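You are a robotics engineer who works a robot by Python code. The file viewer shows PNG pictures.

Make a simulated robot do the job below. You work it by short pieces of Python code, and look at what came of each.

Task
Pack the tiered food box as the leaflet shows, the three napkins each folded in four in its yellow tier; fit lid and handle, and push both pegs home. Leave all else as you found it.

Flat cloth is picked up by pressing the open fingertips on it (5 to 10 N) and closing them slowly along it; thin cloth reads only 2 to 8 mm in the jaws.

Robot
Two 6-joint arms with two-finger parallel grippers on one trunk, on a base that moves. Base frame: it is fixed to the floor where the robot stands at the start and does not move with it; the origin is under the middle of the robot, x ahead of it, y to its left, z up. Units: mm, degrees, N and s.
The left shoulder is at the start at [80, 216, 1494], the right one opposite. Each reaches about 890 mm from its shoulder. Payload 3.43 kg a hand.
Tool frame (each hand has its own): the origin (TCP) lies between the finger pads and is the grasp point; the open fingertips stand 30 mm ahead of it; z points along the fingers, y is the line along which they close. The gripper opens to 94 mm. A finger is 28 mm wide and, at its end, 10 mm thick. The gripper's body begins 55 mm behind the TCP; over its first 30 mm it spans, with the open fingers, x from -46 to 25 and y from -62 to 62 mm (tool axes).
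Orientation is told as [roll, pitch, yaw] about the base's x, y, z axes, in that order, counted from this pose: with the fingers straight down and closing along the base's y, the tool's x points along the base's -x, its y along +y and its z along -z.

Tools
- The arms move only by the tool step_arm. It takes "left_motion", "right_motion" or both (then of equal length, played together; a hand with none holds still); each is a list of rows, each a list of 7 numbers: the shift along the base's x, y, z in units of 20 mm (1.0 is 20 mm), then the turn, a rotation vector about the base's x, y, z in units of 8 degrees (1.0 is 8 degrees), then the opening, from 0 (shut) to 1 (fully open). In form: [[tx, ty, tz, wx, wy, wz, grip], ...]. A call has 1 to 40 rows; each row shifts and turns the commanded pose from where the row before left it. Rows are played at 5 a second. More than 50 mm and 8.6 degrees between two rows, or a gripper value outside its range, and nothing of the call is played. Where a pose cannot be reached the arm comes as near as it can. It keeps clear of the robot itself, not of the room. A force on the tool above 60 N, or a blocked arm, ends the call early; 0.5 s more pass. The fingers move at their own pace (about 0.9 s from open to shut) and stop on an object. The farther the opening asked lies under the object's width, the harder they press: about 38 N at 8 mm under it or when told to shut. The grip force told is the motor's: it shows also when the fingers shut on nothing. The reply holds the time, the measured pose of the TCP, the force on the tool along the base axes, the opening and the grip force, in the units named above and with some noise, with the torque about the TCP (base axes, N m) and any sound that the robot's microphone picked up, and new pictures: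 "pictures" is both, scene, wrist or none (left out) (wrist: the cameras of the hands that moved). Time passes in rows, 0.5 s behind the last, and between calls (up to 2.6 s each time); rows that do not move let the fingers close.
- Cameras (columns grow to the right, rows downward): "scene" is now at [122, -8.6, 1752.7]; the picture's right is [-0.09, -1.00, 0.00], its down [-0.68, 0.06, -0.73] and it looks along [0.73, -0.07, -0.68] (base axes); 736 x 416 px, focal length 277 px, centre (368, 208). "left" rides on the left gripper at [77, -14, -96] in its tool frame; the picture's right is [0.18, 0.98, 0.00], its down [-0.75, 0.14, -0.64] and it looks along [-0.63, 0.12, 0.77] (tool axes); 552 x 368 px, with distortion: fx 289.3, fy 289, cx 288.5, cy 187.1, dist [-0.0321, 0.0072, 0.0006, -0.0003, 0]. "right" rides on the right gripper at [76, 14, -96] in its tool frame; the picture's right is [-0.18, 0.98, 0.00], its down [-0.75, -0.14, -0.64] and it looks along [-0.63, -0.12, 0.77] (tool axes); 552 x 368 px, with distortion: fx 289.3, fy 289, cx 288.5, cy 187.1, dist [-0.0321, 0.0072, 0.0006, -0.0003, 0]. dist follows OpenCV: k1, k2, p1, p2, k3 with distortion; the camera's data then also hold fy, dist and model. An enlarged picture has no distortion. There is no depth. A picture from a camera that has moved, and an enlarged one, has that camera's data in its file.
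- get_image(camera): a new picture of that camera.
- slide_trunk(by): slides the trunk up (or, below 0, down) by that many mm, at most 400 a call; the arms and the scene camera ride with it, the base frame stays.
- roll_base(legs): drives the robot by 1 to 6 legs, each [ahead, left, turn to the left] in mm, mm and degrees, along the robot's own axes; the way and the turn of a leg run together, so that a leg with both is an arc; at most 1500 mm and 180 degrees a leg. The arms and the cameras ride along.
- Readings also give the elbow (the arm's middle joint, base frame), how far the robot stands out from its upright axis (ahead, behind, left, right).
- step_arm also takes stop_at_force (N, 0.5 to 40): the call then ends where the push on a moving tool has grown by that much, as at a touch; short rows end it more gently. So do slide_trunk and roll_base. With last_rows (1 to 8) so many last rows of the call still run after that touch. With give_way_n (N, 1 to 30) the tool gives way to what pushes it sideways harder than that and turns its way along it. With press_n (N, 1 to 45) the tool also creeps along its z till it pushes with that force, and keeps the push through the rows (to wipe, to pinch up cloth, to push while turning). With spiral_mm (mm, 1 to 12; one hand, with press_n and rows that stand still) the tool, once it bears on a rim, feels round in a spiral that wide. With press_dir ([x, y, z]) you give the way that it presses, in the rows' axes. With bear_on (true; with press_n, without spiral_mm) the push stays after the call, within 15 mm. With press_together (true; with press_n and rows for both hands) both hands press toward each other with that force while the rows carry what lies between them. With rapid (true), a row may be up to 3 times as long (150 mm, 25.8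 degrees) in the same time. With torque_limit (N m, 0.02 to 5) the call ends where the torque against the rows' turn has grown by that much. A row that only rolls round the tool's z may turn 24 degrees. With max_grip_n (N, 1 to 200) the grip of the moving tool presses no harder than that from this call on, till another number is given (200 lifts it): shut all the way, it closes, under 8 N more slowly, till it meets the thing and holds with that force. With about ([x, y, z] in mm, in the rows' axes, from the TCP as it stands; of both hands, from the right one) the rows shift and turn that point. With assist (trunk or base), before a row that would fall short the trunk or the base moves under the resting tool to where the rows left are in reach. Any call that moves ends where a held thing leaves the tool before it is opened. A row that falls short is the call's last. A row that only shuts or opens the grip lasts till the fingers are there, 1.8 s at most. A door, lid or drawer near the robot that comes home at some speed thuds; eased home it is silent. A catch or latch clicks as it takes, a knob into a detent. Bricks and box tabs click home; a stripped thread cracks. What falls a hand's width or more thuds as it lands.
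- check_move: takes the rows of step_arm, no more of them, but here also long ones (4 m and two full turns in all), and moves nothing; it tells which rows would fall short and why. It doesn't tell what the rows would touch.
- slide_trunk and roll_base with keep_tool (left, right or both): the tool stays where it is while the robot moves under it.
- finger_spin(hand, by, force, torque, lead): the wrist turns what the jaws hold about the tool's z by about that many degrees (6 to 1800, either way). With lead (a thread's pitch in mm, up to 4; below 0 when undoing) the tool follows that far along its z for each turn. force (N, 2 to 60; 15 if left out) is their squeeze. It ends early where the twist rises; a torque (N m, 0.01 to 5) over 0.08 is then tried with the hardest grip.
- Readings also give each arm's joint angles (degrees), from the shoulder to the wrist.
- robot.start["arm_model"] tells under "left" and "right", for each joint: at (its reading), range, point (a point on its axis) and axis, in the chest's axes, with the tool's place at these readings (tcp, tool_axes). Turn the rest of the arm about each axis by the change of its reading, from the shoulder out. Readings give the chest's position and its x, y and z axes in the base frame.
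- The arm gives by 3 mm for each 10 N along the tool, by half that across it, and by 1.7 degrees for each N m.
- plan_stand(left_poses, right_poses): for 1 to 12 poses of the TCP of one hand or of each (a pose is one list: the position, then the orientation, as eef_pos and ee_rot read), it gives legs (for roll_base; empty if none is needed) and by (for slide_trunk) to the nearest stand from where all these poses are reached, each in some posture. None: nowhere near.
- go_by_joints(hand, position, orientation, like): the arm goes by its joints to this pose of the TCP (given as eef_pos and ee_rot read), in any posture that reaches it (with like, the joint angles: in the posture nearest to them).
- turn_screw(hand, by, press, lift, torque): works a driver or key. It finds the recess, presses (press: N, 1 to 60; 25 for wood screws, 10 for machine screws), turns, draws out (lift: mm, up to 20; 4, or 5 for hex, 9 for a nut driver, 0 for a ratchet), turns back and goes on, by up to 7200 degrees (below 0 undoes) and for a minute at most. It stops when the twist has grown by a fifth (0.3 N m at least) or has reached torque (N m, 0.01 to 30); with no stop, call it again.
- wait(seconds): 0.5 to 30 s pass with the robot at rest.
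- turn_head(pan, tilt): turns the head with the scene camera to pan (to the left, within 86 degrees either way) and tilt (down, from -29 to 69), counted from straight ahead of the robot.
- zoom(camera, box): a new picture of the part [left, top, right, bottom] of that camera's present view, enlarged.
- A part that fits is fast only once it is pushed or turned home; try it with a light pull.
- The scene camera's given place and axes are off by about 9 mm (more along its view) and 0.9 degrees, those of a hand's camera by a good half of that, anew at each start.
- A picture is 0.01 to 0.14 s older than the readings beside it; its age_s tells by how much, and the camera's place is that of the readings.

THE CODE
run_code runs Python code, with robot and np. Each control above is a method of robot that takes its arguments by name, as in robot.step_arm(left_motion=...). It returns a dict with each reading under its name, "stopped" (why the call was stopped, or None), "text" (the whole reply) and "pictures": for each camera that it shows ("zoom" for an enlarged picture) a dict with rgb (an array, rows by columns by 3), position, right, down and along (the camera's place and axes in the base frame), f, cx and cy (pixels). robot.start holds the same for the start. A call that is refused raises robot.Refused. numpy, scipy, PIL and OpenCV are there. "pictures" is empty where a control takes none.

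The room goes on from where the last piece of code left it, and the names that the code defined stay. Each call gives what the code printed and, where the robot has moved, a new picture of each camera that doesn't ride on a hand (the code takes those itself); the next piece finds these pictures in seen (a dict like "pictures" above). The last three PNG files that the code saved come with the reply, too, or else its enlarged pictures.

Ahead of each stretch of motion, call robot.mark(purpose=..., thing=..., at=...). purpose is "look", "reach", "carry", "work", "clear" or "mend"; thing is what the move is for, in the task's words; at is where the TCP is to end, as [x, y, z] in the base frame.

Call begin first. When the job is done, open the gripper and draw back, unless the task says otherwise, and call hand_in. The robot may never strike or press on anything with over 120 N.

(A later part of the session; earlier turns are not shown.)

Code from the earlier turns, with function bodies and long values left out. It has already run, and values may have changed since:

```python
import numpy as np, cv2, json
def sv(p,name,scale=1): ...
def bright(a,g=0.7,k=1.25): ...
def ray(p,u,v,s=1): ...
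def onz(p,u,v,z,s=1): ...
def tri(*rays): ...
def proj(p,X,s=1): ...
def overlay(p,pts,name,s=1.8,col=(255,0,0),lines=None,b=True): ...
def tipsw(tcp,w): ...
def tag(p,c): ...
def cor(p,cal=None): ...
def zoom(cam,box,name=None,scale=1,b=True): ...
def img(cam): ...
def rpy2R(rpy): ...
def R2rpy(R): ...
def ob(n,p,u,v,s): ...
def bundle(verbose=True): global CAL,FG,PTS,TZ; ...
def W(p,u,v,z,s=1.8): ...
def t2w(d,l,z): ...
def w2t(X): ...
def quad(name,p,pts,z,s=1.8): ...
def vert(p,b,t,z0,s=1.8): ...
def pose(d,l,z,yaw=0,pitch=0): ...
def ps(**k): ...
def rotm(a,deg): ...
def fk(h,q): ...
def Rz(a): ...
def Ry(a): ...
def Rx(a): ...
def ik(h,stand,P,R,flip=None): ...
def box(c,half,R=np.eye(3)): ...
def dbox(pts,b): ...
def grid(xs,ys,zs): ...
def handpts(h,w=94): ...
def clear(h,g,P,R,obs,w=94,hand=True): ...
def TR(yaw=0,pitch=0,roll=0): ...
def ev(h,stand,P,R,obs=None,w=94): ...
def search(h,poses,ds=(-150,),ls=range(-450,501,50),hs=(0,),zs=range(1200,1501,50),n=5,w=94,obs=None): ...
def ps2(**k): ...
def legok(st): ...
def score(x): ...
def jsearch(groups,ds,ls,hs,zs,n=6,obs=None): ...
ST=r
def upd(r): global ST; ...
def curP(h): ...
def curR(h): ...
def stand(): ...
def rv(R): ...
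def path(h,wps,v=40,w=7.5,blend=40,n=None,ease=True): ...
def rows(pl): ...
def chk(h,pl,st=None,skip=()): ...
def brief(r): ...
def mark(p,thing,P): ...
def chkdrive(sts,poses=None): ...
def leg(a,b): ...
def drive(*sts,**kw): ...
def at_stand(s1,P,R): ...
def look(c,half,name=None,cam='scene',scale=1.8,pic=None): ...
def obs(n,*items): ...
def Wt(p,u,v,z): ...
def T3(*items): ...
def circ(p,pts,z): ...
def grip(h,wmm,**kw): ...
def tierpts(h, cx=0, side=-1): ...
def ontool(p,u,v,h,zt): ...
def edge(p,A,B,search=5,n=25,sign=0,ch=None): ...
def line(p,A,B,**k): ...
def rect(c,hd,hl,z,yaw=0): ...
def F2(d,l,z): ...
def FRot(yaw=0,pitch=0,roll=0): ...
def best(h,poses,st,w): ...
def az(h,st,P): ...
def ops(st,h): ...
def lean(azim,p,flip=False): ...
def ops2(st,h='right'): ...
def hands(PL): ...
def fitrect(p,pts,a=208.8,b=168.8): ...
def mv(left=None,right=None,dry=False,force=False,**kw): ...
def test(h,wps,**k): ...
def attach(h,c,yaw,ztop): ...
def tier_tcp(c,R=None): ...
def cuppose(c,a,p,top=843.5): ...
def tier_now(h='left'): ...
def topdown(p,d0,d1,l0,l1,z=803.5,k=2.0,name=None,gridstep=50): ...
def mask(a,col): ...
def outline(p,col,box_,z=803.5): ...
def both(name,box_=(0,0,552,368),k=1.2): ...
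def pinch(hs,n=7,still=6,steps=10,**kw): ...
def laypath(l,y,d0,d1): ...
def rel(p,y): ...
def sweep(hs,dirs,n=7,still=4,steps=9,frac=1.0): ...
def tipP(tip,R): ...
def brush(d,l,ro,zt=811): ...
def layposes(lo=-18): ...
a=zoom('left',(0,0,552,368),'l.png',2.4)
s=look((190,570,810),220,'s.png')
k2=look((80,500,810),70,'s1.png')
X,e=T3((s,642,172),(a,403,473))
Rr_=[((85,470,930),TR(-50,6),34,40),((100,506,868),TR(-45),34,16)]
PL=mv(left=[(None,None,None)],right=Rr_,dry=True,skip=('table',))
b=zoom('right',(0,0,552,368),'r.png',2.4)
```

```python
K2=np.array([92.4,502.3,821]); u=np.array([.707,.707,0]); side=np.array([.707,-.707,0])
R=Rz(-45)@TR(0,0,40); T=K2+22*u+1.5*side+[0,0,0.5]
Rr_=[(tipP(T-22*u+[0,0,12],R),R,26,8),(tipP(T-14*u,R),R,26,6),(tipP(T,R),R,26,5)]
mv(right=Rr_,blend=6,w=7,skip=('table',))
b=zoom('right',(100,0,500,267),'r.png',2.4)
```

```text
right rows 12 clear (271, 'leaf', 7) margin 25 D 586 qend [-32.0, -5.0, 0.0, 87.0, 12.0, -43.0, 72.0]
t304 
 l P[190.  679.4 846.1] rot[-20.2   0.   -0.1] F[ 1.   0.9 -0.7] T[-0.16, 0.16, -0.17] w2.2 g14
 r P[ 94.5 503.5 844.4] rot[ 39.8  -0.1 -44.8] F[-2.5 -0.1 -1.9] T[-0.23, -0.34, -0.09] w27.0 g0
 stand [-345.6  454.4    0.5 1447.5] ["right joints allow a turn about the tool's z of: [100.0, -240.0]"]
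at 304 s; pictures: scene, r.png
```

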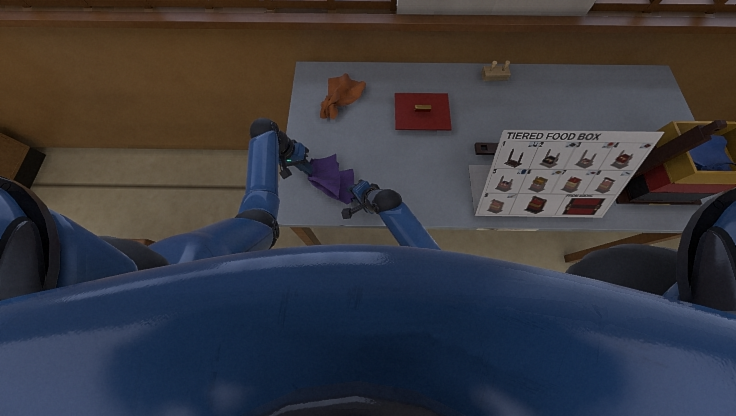

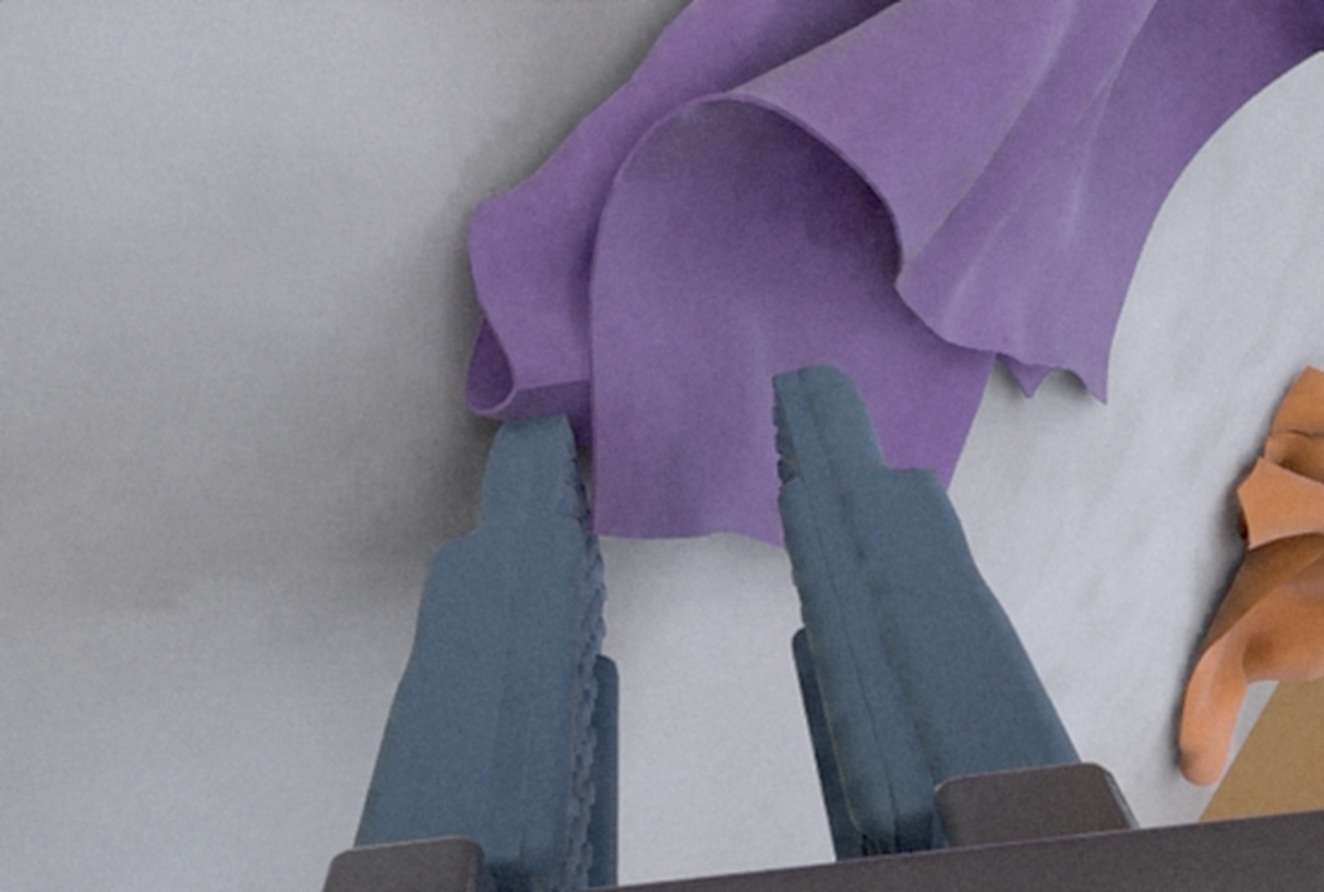

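```python
P=curP('right'); R=curR('right')
mv(right=[(P+R[:,2]*4,None,0,0.6)],ease=False,hold=2,skip=('table',),quiet=True)
P=curP('right'); mv(right=[(P+[0,-4,24],None,None,10)],skip=('table',),quiet=True)
b=zoom('right',(100,0,500,267),'r.png',2.4)
```

```text
t307 
 l P[190.  679.4 846.1] rot[-20.2   0.   -0.1] F[ 1.   0.9 -0.7] T[-0.17, 0.17, -0.17] w2.2 g15
 r P[ 96.9 504.9 841.9] rot[ 39.8  -0.1 -44.8] F[-1.   0.9 -1.3] T[-0.31, -0.18, 0.09] w1.9 g38
 stand [-345.6  454.5    0.5 1447.5] ["right joints allow a turn about the tool's z of: [100.0, -240.0]"]
t308 
 l P[190.  679.4 846.1] rot[-20.2   0.1  -0.1] F[ 1.   1.  -0.8] T[-0.18, 0.16, -0.17] w2.2 g15
 r P[ 97.2 501.  866. ] rot[ 39.8  -0.1 -44.8] F[-1.3  2.7 -2.1] T[-0.43, -0.15, -0.31] w1.9 g38
 stand [-345.6  454.4    0.5 1447.5] ["right joints allow a turn about the tool's z of: [100.0, -240.0]"]
at 308 s; pictures: scene, r.png
```

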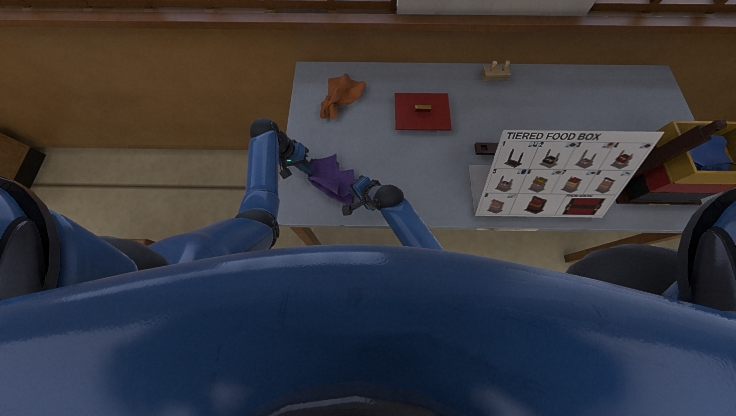

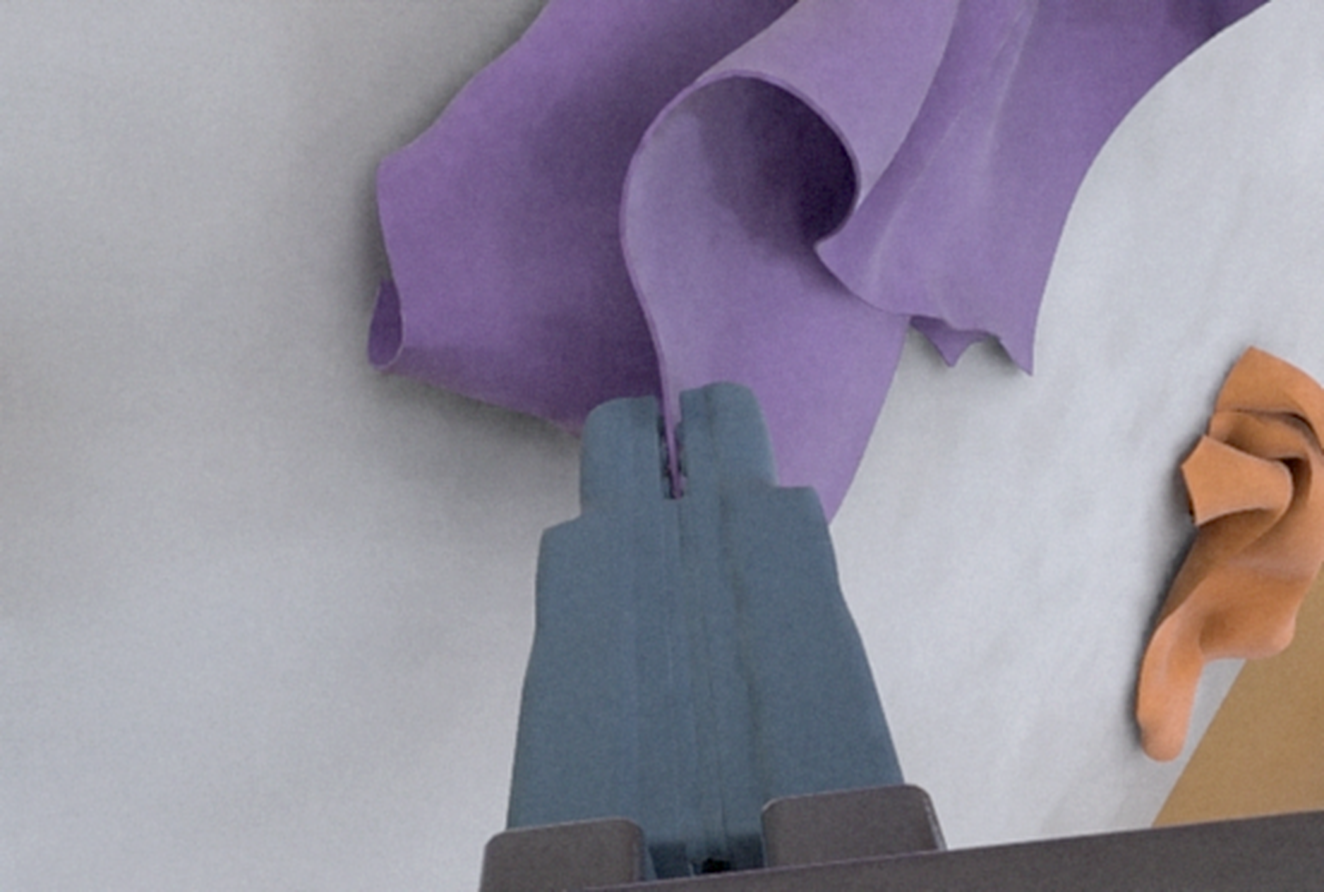

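```python
K1=np.array([270.4,582.5,0]); ui=np.array([np.cos(np.radians(150)),np.sin(np.radians(150)),0]); R=Rz(-120)@TR(0,0,-1.5)
mark('mend','purple napkin, far corner',K1+8*ui+[0,0,832])
P=curP('left')
L=[(P+[0,1,2],None,10,1.2),(P+[0,10,14],None,26,6),(P+[15,5,55],TR(-35,0,-10),30,18),(K1+8*ui+[0,0,890],R,30,25),(K1+8*ui+[0,0,846],R,30,14)]
PL=mv(left=L,right=[(None,None,None)],dry=True,blend=15,w=8.3,skip=('table',)); print(hands(PL))
mv(left=L,blend=15,w=8.3,skip=('table',),quiet=True)
a=zoom('left',(100,0,500,267),'l.png',2.4)
```

```text
left rows 23 clear (424, 'leaf', 20) margin 20 D 672 qend [-10.0, 38.0, 0.0, 34.0, -1.0, -73.0, -111.0]
right rows 23 clear (280, 'leaf', 0) margin 56 D 529 qend [-32.0, -5.0, 0.0, 91.0, 11.0, -47.0, 72.0]
every row is in reach
(110, 23)
t313 
 l P[264.  586.5 846.4] rot[  -1.5    0.  -119.9] F[-0.2  1.  -0.3] T[-0.22, 0.11, -0.07] w28.1 g0
 r P[ 97.1 501.2 865.8] rot[ 39.8  -0.1 -44.8] F[-1.5  2.7 -2.2] T[-0.43, -0.16, -0.32] w1.9 g38
 stand [-345.6  454.4    0.5 1447.5] ["left joints allow a turn about the tool's z of: [60.0, -280.0]"]
at 313 s; pictures: scene, l.png
```

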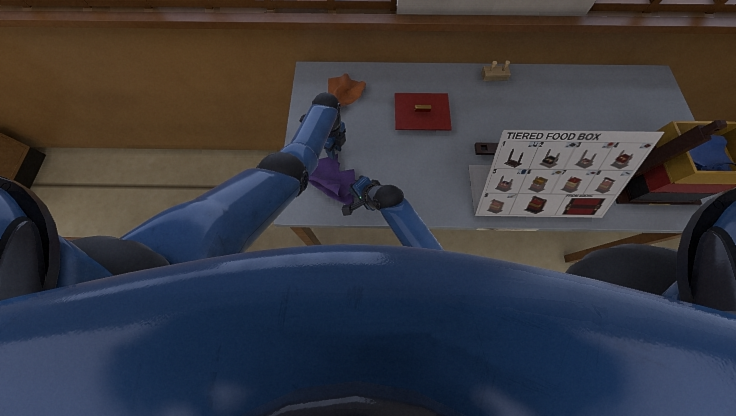

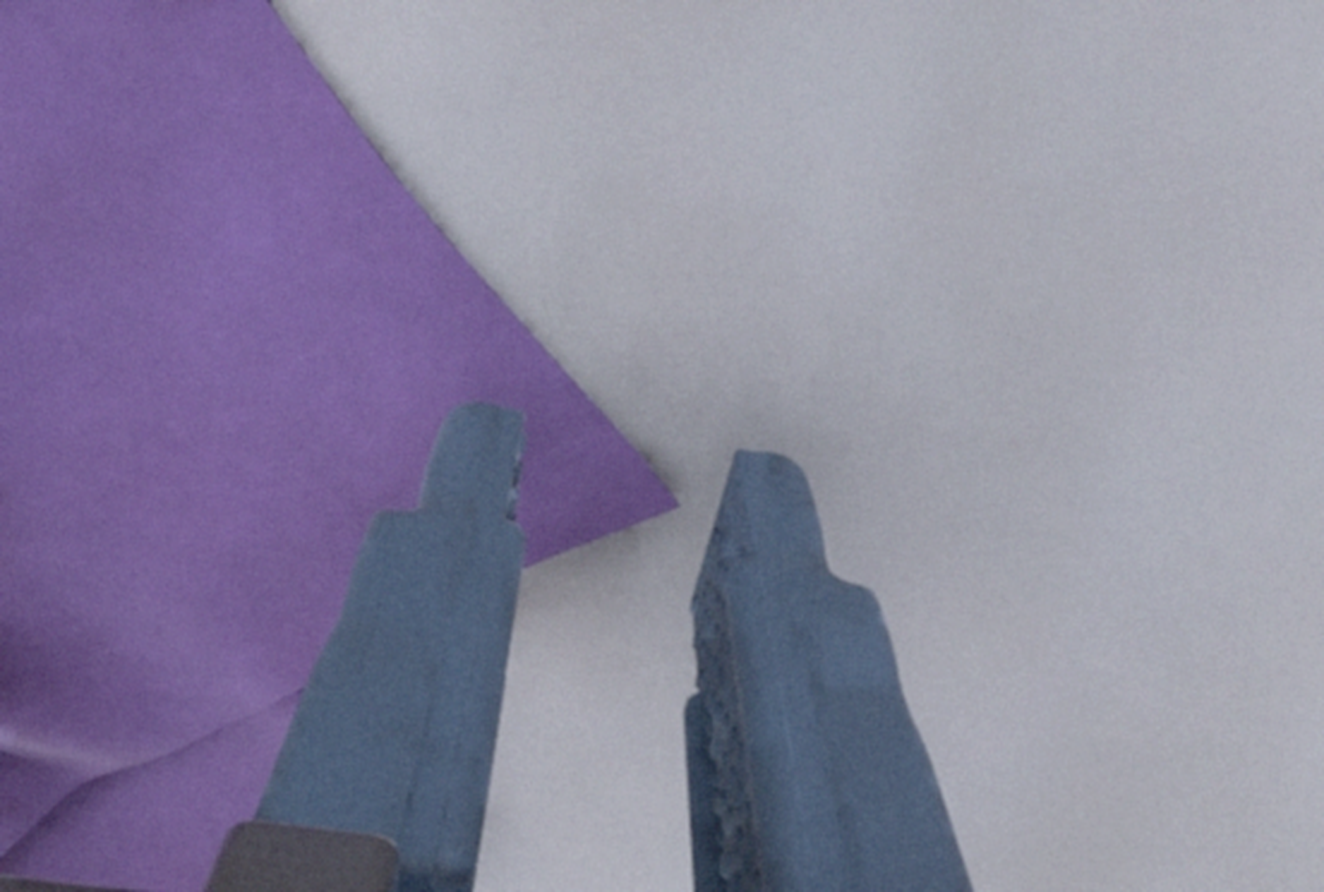

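```python
K=Wt(a,679,505,804.5); print(K)
P=K*[1,1,0]+9*ui+[0,0,832.5]
mv(left=[(P+[0,0,5],None,30,5),(P,None,30,5)],skip=('table',),blend=3)
sweep(['left'],[tuple(ui[:2])],steps=7)
P=curP('left'); mv(left=[(P+6*ui+[0,0,26],TR(-118),None,12)],skip=('table',),quiet=True)
a=zoom('left',(100,0,500,267),'l.png',2.4)
```

```text
[270.7 578.2 804.5]
left rows 5 clear (426, 'leaf', 3) margin 23 D 680 qend [-10.0, 41.0, 0.0, 25.0, -1.0, -67.0, -110.0]
t314 
 l P[262.8 582.9 832.1] rot[  -1.5   -0.  -119.8] F[ 0.2  1.  -0.2] T[-0.08, 0.16, -0.01] w28.1 g0
 r P[ 97.2 501.2 865.8] rot[ 39.8  -0.1 -44.8] F[-1.5  2.7 -2.3] T[-0.43, -0.17, -0.31] w1.9 g38
 stand [-345.6  454.4    0.5 1447.5] ["left joints allow a turn about the tool's z of: [60.0, -280.0]"]
t317 
 l P[252.8 588.5 831.8] rot[  -1.2   -0.1 -119.9] F[ 2.2 -0.6  7.6] T[-0.07, 0.27, -0.03] w1.1 g0
 r P[ 96.6 500.9 866.1] rot[ 39.9  -0.1 -44.8] F[-2.   2.3 -1.6] T[-0.3, -0.27, -0.21] w1.9 g38
 stand [-346.5  454.     0.5 1447.5] ["left joints allow a turn about the tool's z of: [60.0, -280.0]"]
t318 
 l P[245.2 592.6 853.9] rot[  -0.2   -0.2 -118.1] F[-0.2 -0.9 -1.2] T[0.09, 0.15, -0.17] w0.0 g30
 r P[ 97.2 501.1 865.9] rot[ 39.8  -0.1 -44.8] F[-1.8  2.  -1.4] T[-0.19, -0.33, -0.19] w1.9 g38
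 stand [-345.6  454.4    0.5 1447.5] ["left joints allow a turn about the tool's z of: [60.0, -280.0]"]
at 318 s; pictures: scene, l.png
```

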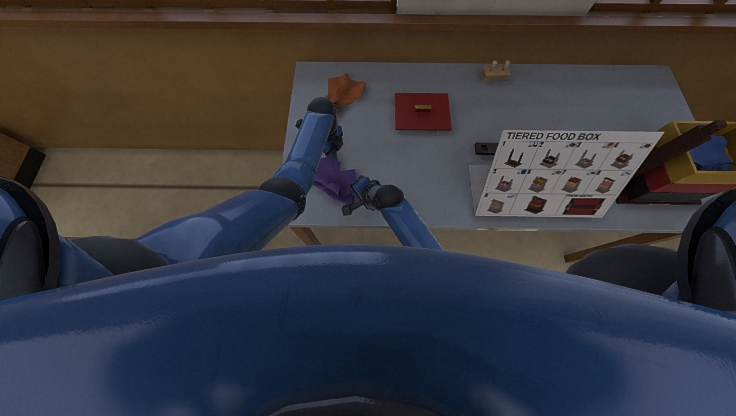

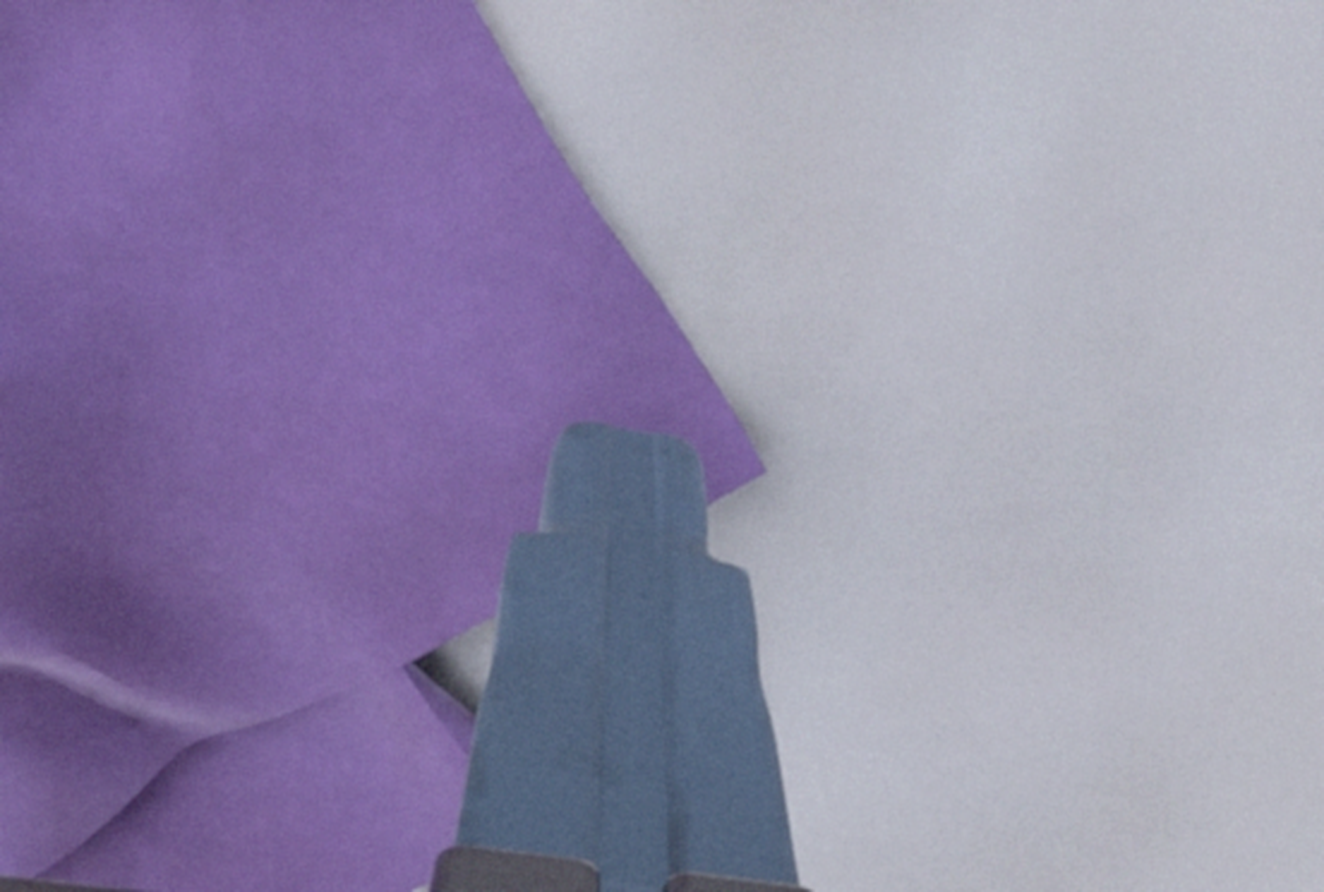

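```python
print(Wt(a,766,470,804.5),Wt(a,410,660,808),Wt(a,480,0,805))
s=look((230,580,810),120,'s.png')
b=zoom('right',(250,80,450,213),'r.png',2.4)
```

```text
[267.7 581.3 804.5] [194.  562.6 808. ] [247.9 656.3 805. ]
at 318 s; pictures: s.png, r.png
```

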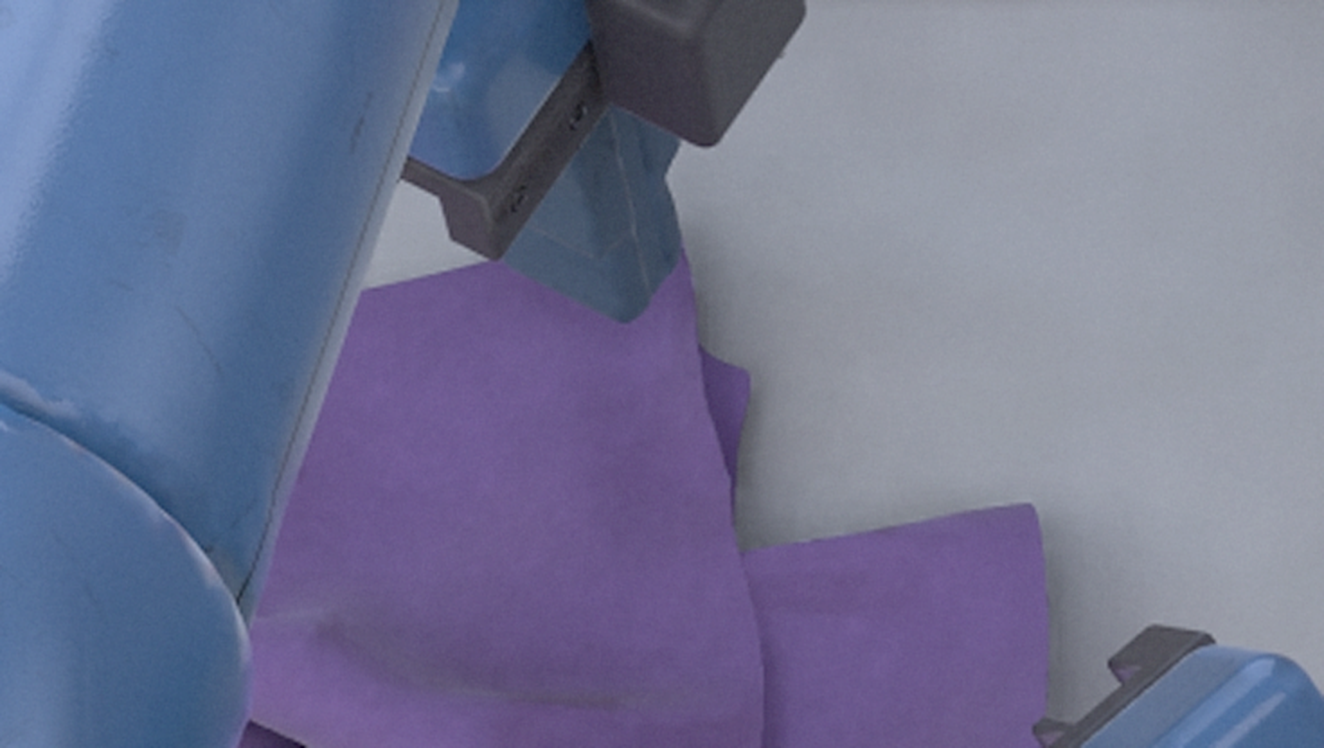

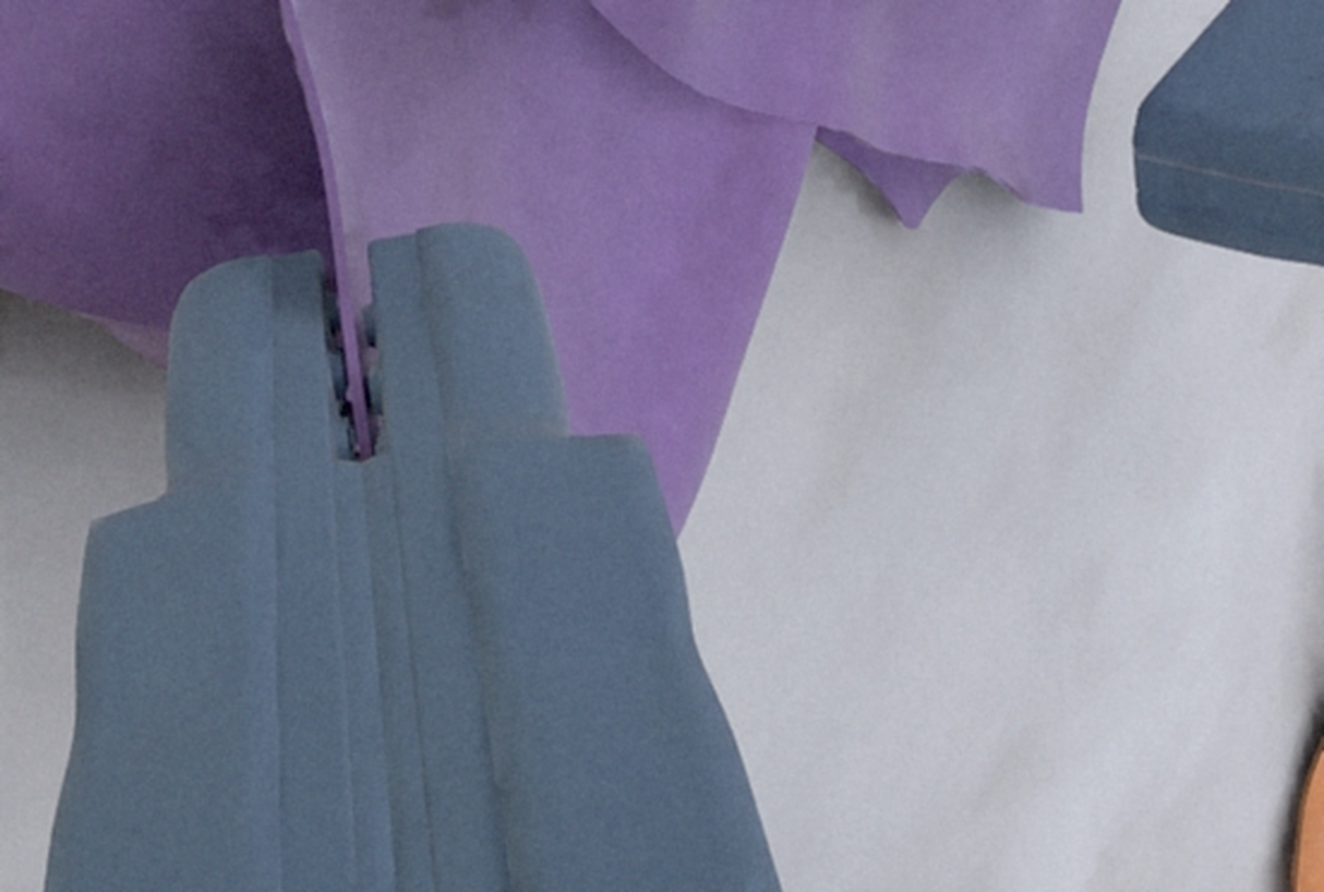

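```python
K=np.array([267.7,581.3,0]); ui=np.array([np.cos(np.radians(146)),np.sin(np.radians(146)),0]); R=Rz(-124)@TR(0,0,-2)
P=K+19*ui+[0,0,832.8]
mv(left=[(P+[0,0,14],R,47,4),(P,R,47,5)],skip=('table',),blend=3,quiet=True)
print(ST['left_grip_width'])
sweep(['left'],[tuple(ui[:2])],steps=10,frac=0.6,n=8)
P=curP('left'); mv(left=[(P+6*ui+[0,0,26],TR(-120),None,12)],skip=('table',),quiet=True)
a=zoom('left',(100,0,500,267),'l.png',2.4)
```

```text
t320 
 l P[253.  591.5 833.1] rot[  -2.1    0.2 -124. ] F[ 1.2  1.7 -0.8] T[-0.16, 0.39, 0.02] w47.4 g0
 r P[ 97.2 501.1 865.8] rot[ 39.8  -0.1 -44.8] F[-1.9  2.1 -1.3] T[-0.22, -0.33, -0.19] w1.9 g38
 stand [-345.5  454.4    0.5 1447.5] ["left joints allow a turn about the tool's z of: [50.0, -280.0]"]
47.4
t324 
 l P[243.2 598.3 831.8] rot[  -1.7    0.5 -124. ] F[ 0.7 -1.1  8. ] T[0.06, 0.12, -0.04] w1.9 g38
 r P[ 96.7 500.6 866.4] rot[ 39.9  -0.1 -44.8] F[-1.1  1.9 -1.6] T[-0.25, -0.18, -0.17] w1.9 g38
 stand [-346.4  454.     0.5 1447.5] ["left joints allow a turn about the tool's z of: [50.0, -280.0]"]
t325 
 l P[235.9 602.7 853.8] rot[  -0.4    0.  -120. ] F[ 1.5 -0.3 -0.5] T[0.01, 0.28, -0.28] w1.9 g38
 r P[ 97.3 501.  866.1] rot[ 39.8  -0.1 -44.8] F[-1.5  1.8 -1.8] T[-0.24, -0.25, -0.11] w1.9 g38
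 stand [-345.4  454.5    0.5 1447.5] ["left joints allow a turn about the tool's z of: [60.0, -280.0]"]
at 325 s; pictures: scene, l.png
```

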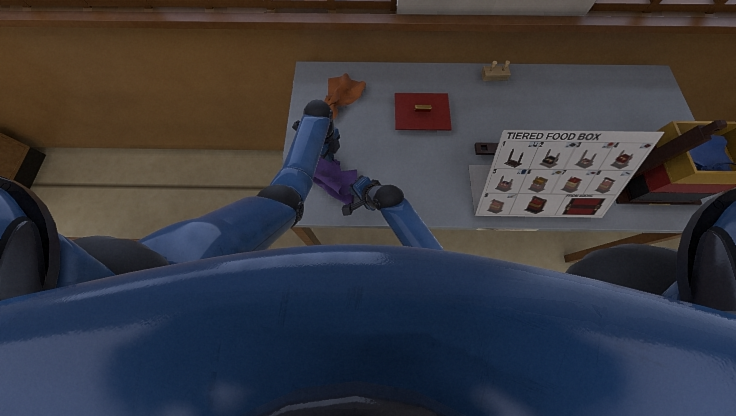

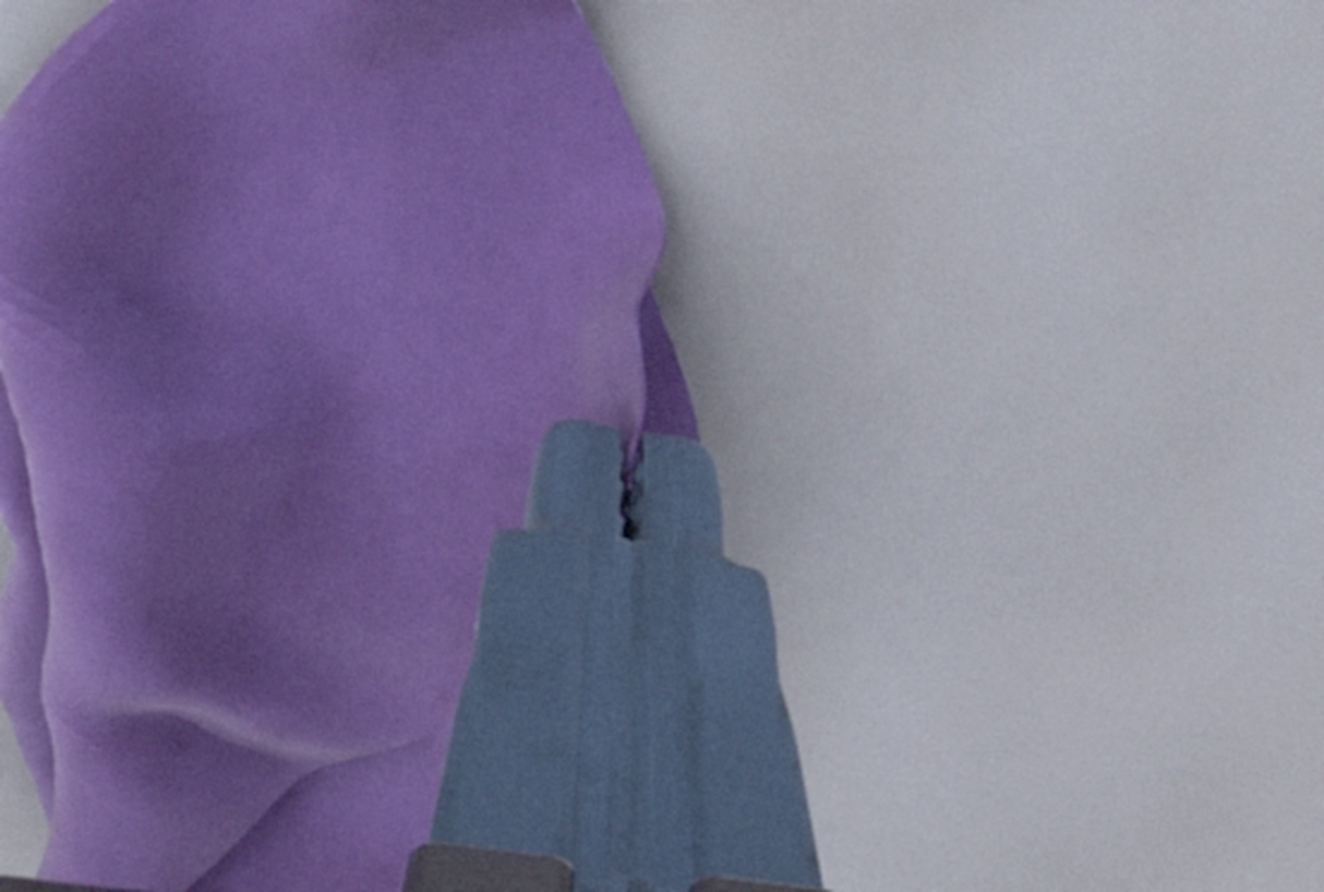

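```python
def two(d,z,pi,lc,half,ro=12,yaw=-90):
    Rl=TR(yaw,pi,-ro); Rr=TR(yaw,pi,ro)
    return (tipP((d,lc+half,z),Rl),Rl),(tipP((d,lc-half,z),Rr),Rr)
for d,z,pi in [(120,1080,40),(120,1080,32),(50,1080,40),(50,1080,48),(130,1010,25),(220,935,10),(220,935,20),(100,815,30)]:
    A,B=two(d,z,pi,355,105)
    print((d,z,pi),ev('left',stand(),*A,w=5),ev('right',stand(),*B,w=5))
```

```text
(120, 1080, 40) {'q': [-37.0, -2.0, 0.0, 131.0, -15.0, -90.0, -55.0], 'm': 16, 'c': 284, 'k': 'table', 'D': 350} {'q': [7.0, -11.0, 0.0, 140.0, 13.0, -89.0, 93.0], 'm': 7, 'c': 150, 'k': 'leaf', 'D': 303}
(120, 1080, 32) {'q': [-33.0, 3.0, 0.0, 130.0, -8.0, -99.0, -57.0], 'm': 16, 'c': 274, 'k': 'table', 'D': 357} {'q': [7.0, -5.0, 0.0, 138.0, 14.0, -102.0, 93.0], 'm': 9, 'c': 147, 'k': 'leaf', 'D': 313}
(50, 1080, 40) {'q': [-47.0, -10.0, 0.0, 140.0, -21.0, -92.0, -47.0], 'm': 7, 'c': 284, 'k': 'table', 'D': 307} None
(50, 1080, 48) {'q': [-52.0, -15.0, 0.0, 139.0, -30.0, -84.0, -41.0], 'm': 8, 'c': 279, 'k': 'table', 'D': 313} None
(130, 1010, 25) {'q': [-30.0, 2.0, 0.0, 119.0, -2.0, -94.0, -59.0], 'm': 21, 'c': 223, 'k': 'table', 'D': 411} {'q': [7.0, -5.0, 0.0, 126.0, 14.0, -97.0, 91.0], 'm': 18, 'c': 98, 'k': 'leaf', 'D': 375}
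(220, 935, 10) {'q': [-20.0, 20.0, 0.0, 84.0, 8.0, -91.0, -68.0], 'm': 24, 'c': 155, 'k': 'table', 'D': 555} {'q': [5.0, 15.0, 0.0, 91.0, 13.0, -97.0, 89.0], 'm': 18, 'c': 65, 'k': 'leaf', 'D': 529}
(220, 935, 20) {'q': [-23.0, 14.0, 0.0, 91.0, 3.0, -82.0, -66.0], 'm': 33, 'c': 150, 'k': 'table', 'D': 530} {'q': [5.0, 9.0, 0.0, 98.0, 13.0, -87.0, 89.0], 'm': 28, 'c': 68, 'k': 'leaf', 'D': 502}
(100, 815, 30) {'q': [-34.0, -8.0, 0.0, 92.0, -9.0, -53.0, -49.0], 'm': 55, 'c': 25, 'k': 'table', 'D': 528} {'q': [8.0, -16.0, 0.0, 99.0, 17.0, -55.0, 80.0], 'm': 48, 'c': 25, 'k': 'table', 'D': 500}
at 325 s; pictures: none, as the robot has not moved
```

```python
mark('mend','spread the purple napkin',(120,465,1104))
A,B=two(135,1078,36,370,103)
Rl=TR(-105,14,-5); Rr=Rz(-68)@TR(0,0,32)
L=[(tipP((205,575,945),Rl),Rl,None),(A[0],A[1],None)]; Rr_=[(tipP((125,415,955),Rr),Rr,None),(B[0],B[1],None)]
PL=mv(left=L,right=Rr_,dry=True,v=22,skip=('table',)); print(hands(PL))
print([round(np.linalg.norm(x[0]+x[1][:,2]*30-y[0]-y[1][:,2]*30)) for x,y in zip(PL['left'],PL['right'])])
mv(left=L,right=Rr_,v=22,skip=('table',),quiet=True)
a,b=both('w.png'); s=look((140,370,960),260,'s.png')
```

```text
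left rows 17 clear (361, 'leaf', 17) margin 17 D 641 qend [-31.0, 1.0, 0.0, 130.0, -9.0, -94.0, -59.0]
right rows 17 clear (151, 'leaf', 17) margin 10 D 529 qend [3.0, -6.0, 0.0, 137.0, 11.0, -95.0, 96.0]
every row is in reach
(76, 10)
[154, 154, 155, 157, 159, 163, 168, 171, 174, 176, 179, 181, 185, 189, 194, 199, 203, 206]
t329 
 l P[ 117.1  478.  1101.8] rot[ 36.3 -12.1 -90.2] F[-0.4 -0.3  0.2] T[0.03, 0.03, -0.32] w1.9 g38
 r P[ 117.7  262.5 1102.1] rot[ 36.1  12.1 -90.2] F[-0.5  3.2 -2.1] T[-0.39, -0.18, -0.24] w1.9 g38
 stand [-345.6  454.5    0.5 1447.5] ["left joints allow a turn about the tool's z of: [110.0, -230.0]", "right joints allow a turn about the tool's z of: [70.0, -260.0]"]
at 331 s; pictures: scene, w.png, s.png
```

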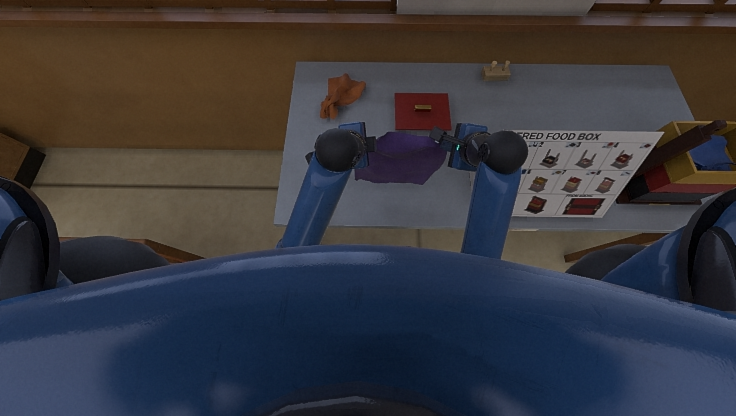

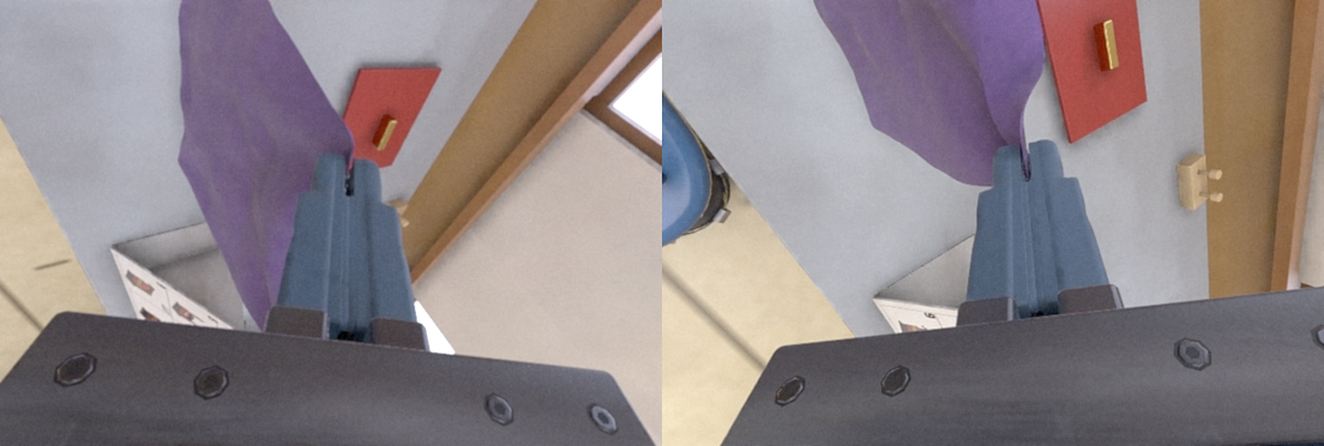

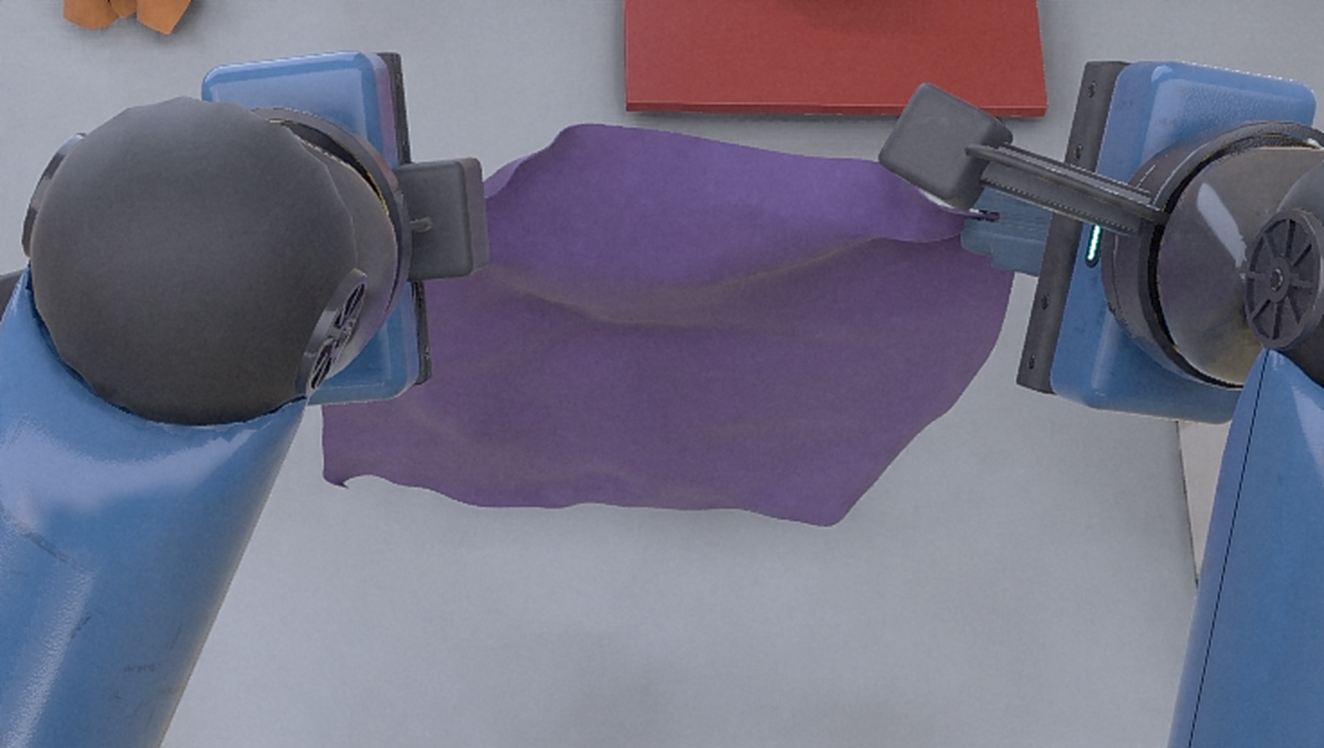

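```python
s1=look((150,370,850),170,'s.png')
a1=zoom('left',(100,0,340,160),'l.png',2.4); b1=zoom('right',(100,0,370,180),'r.png',2.4)
```

```text
at 331 s; pictures: s.png, l.png, r.png
```

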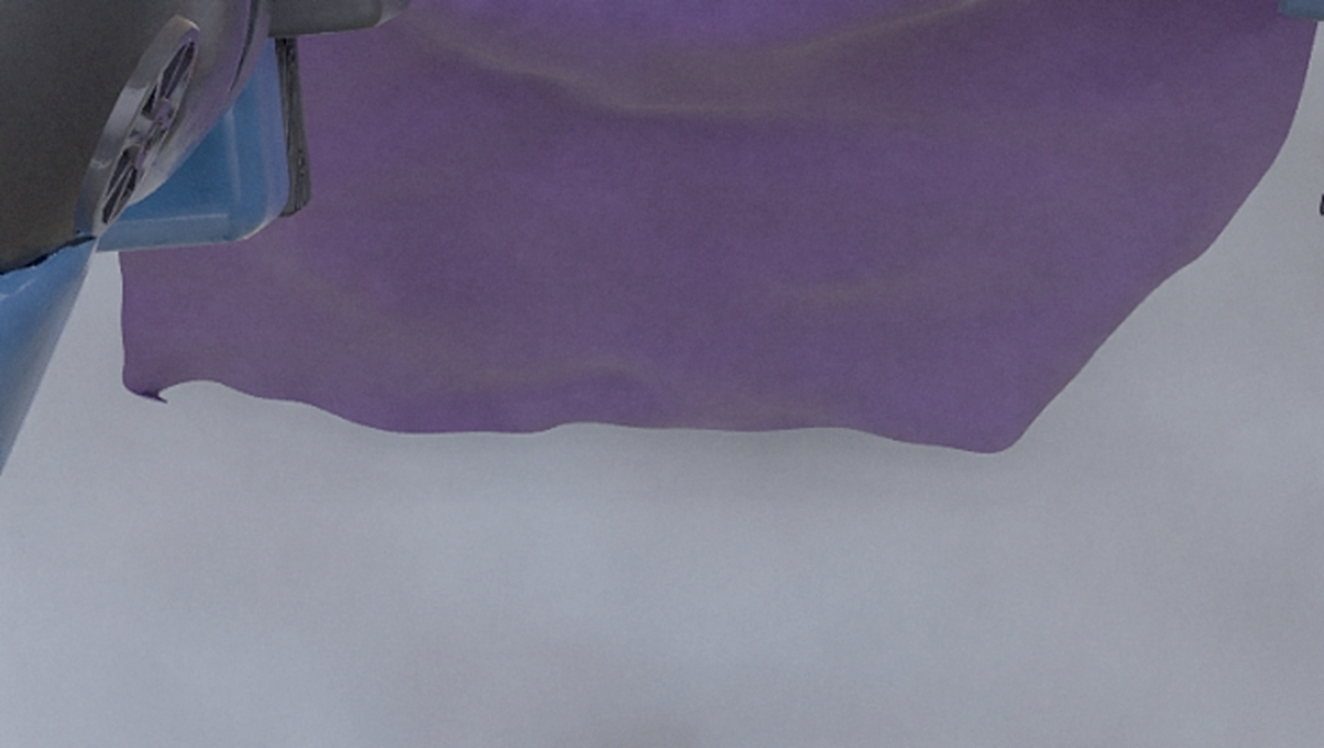

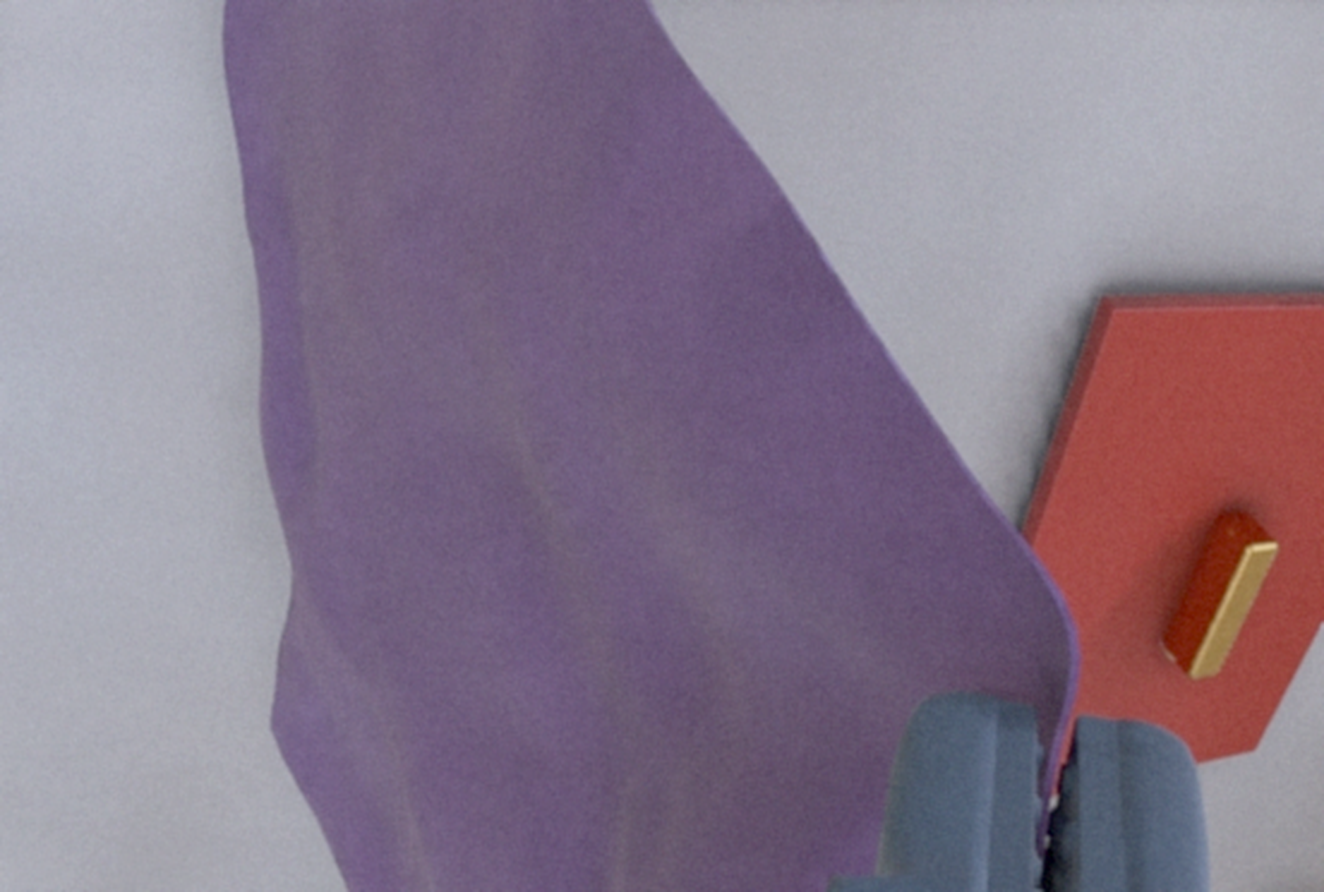

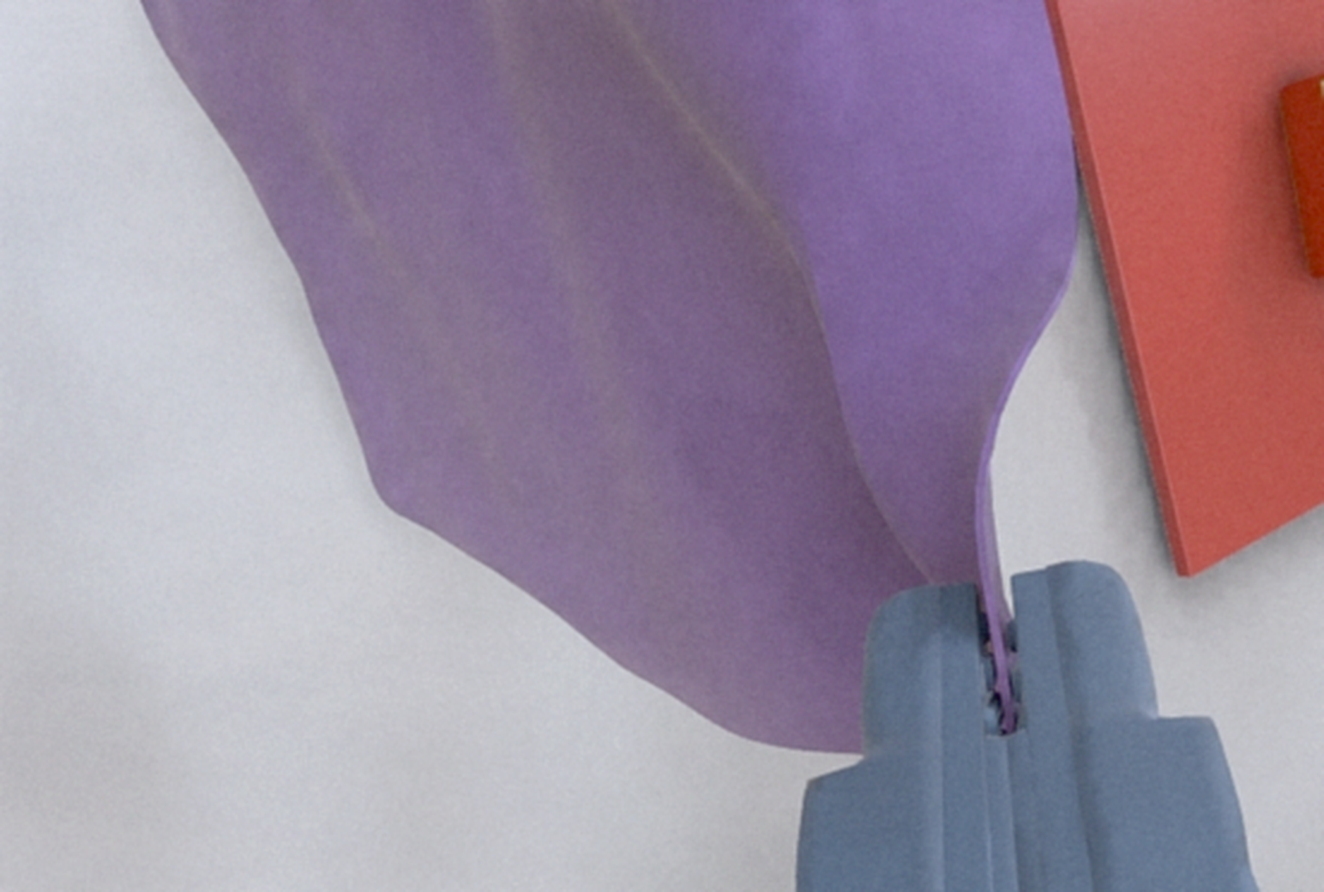

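```python
print(T3((s1,1000,452),(b1,385,500),(a1,272,725)))
for z in (835,850): print(Wt(s1,125,390,z),Wt(s1,165,401,z),Wt(s1,560,425,z))
print(T3((s1,1287,140),(b1,760,745)))
```

```text
(array([131.6, 284.4, 846.4]), [0.8, 1.0, 0.7])
[149.9 509.  835. ] [146.9 498.4 835. ] [142.4 395.4 835. ]
[142.6 508.  850. ] [139.7 497.6 850. ] [135.2 396.4 850. ]
(array([138.9, 246.9, 993.6]), [0.9, 0.9])
at 331 s; pictures: none, as the robot has not moved
```

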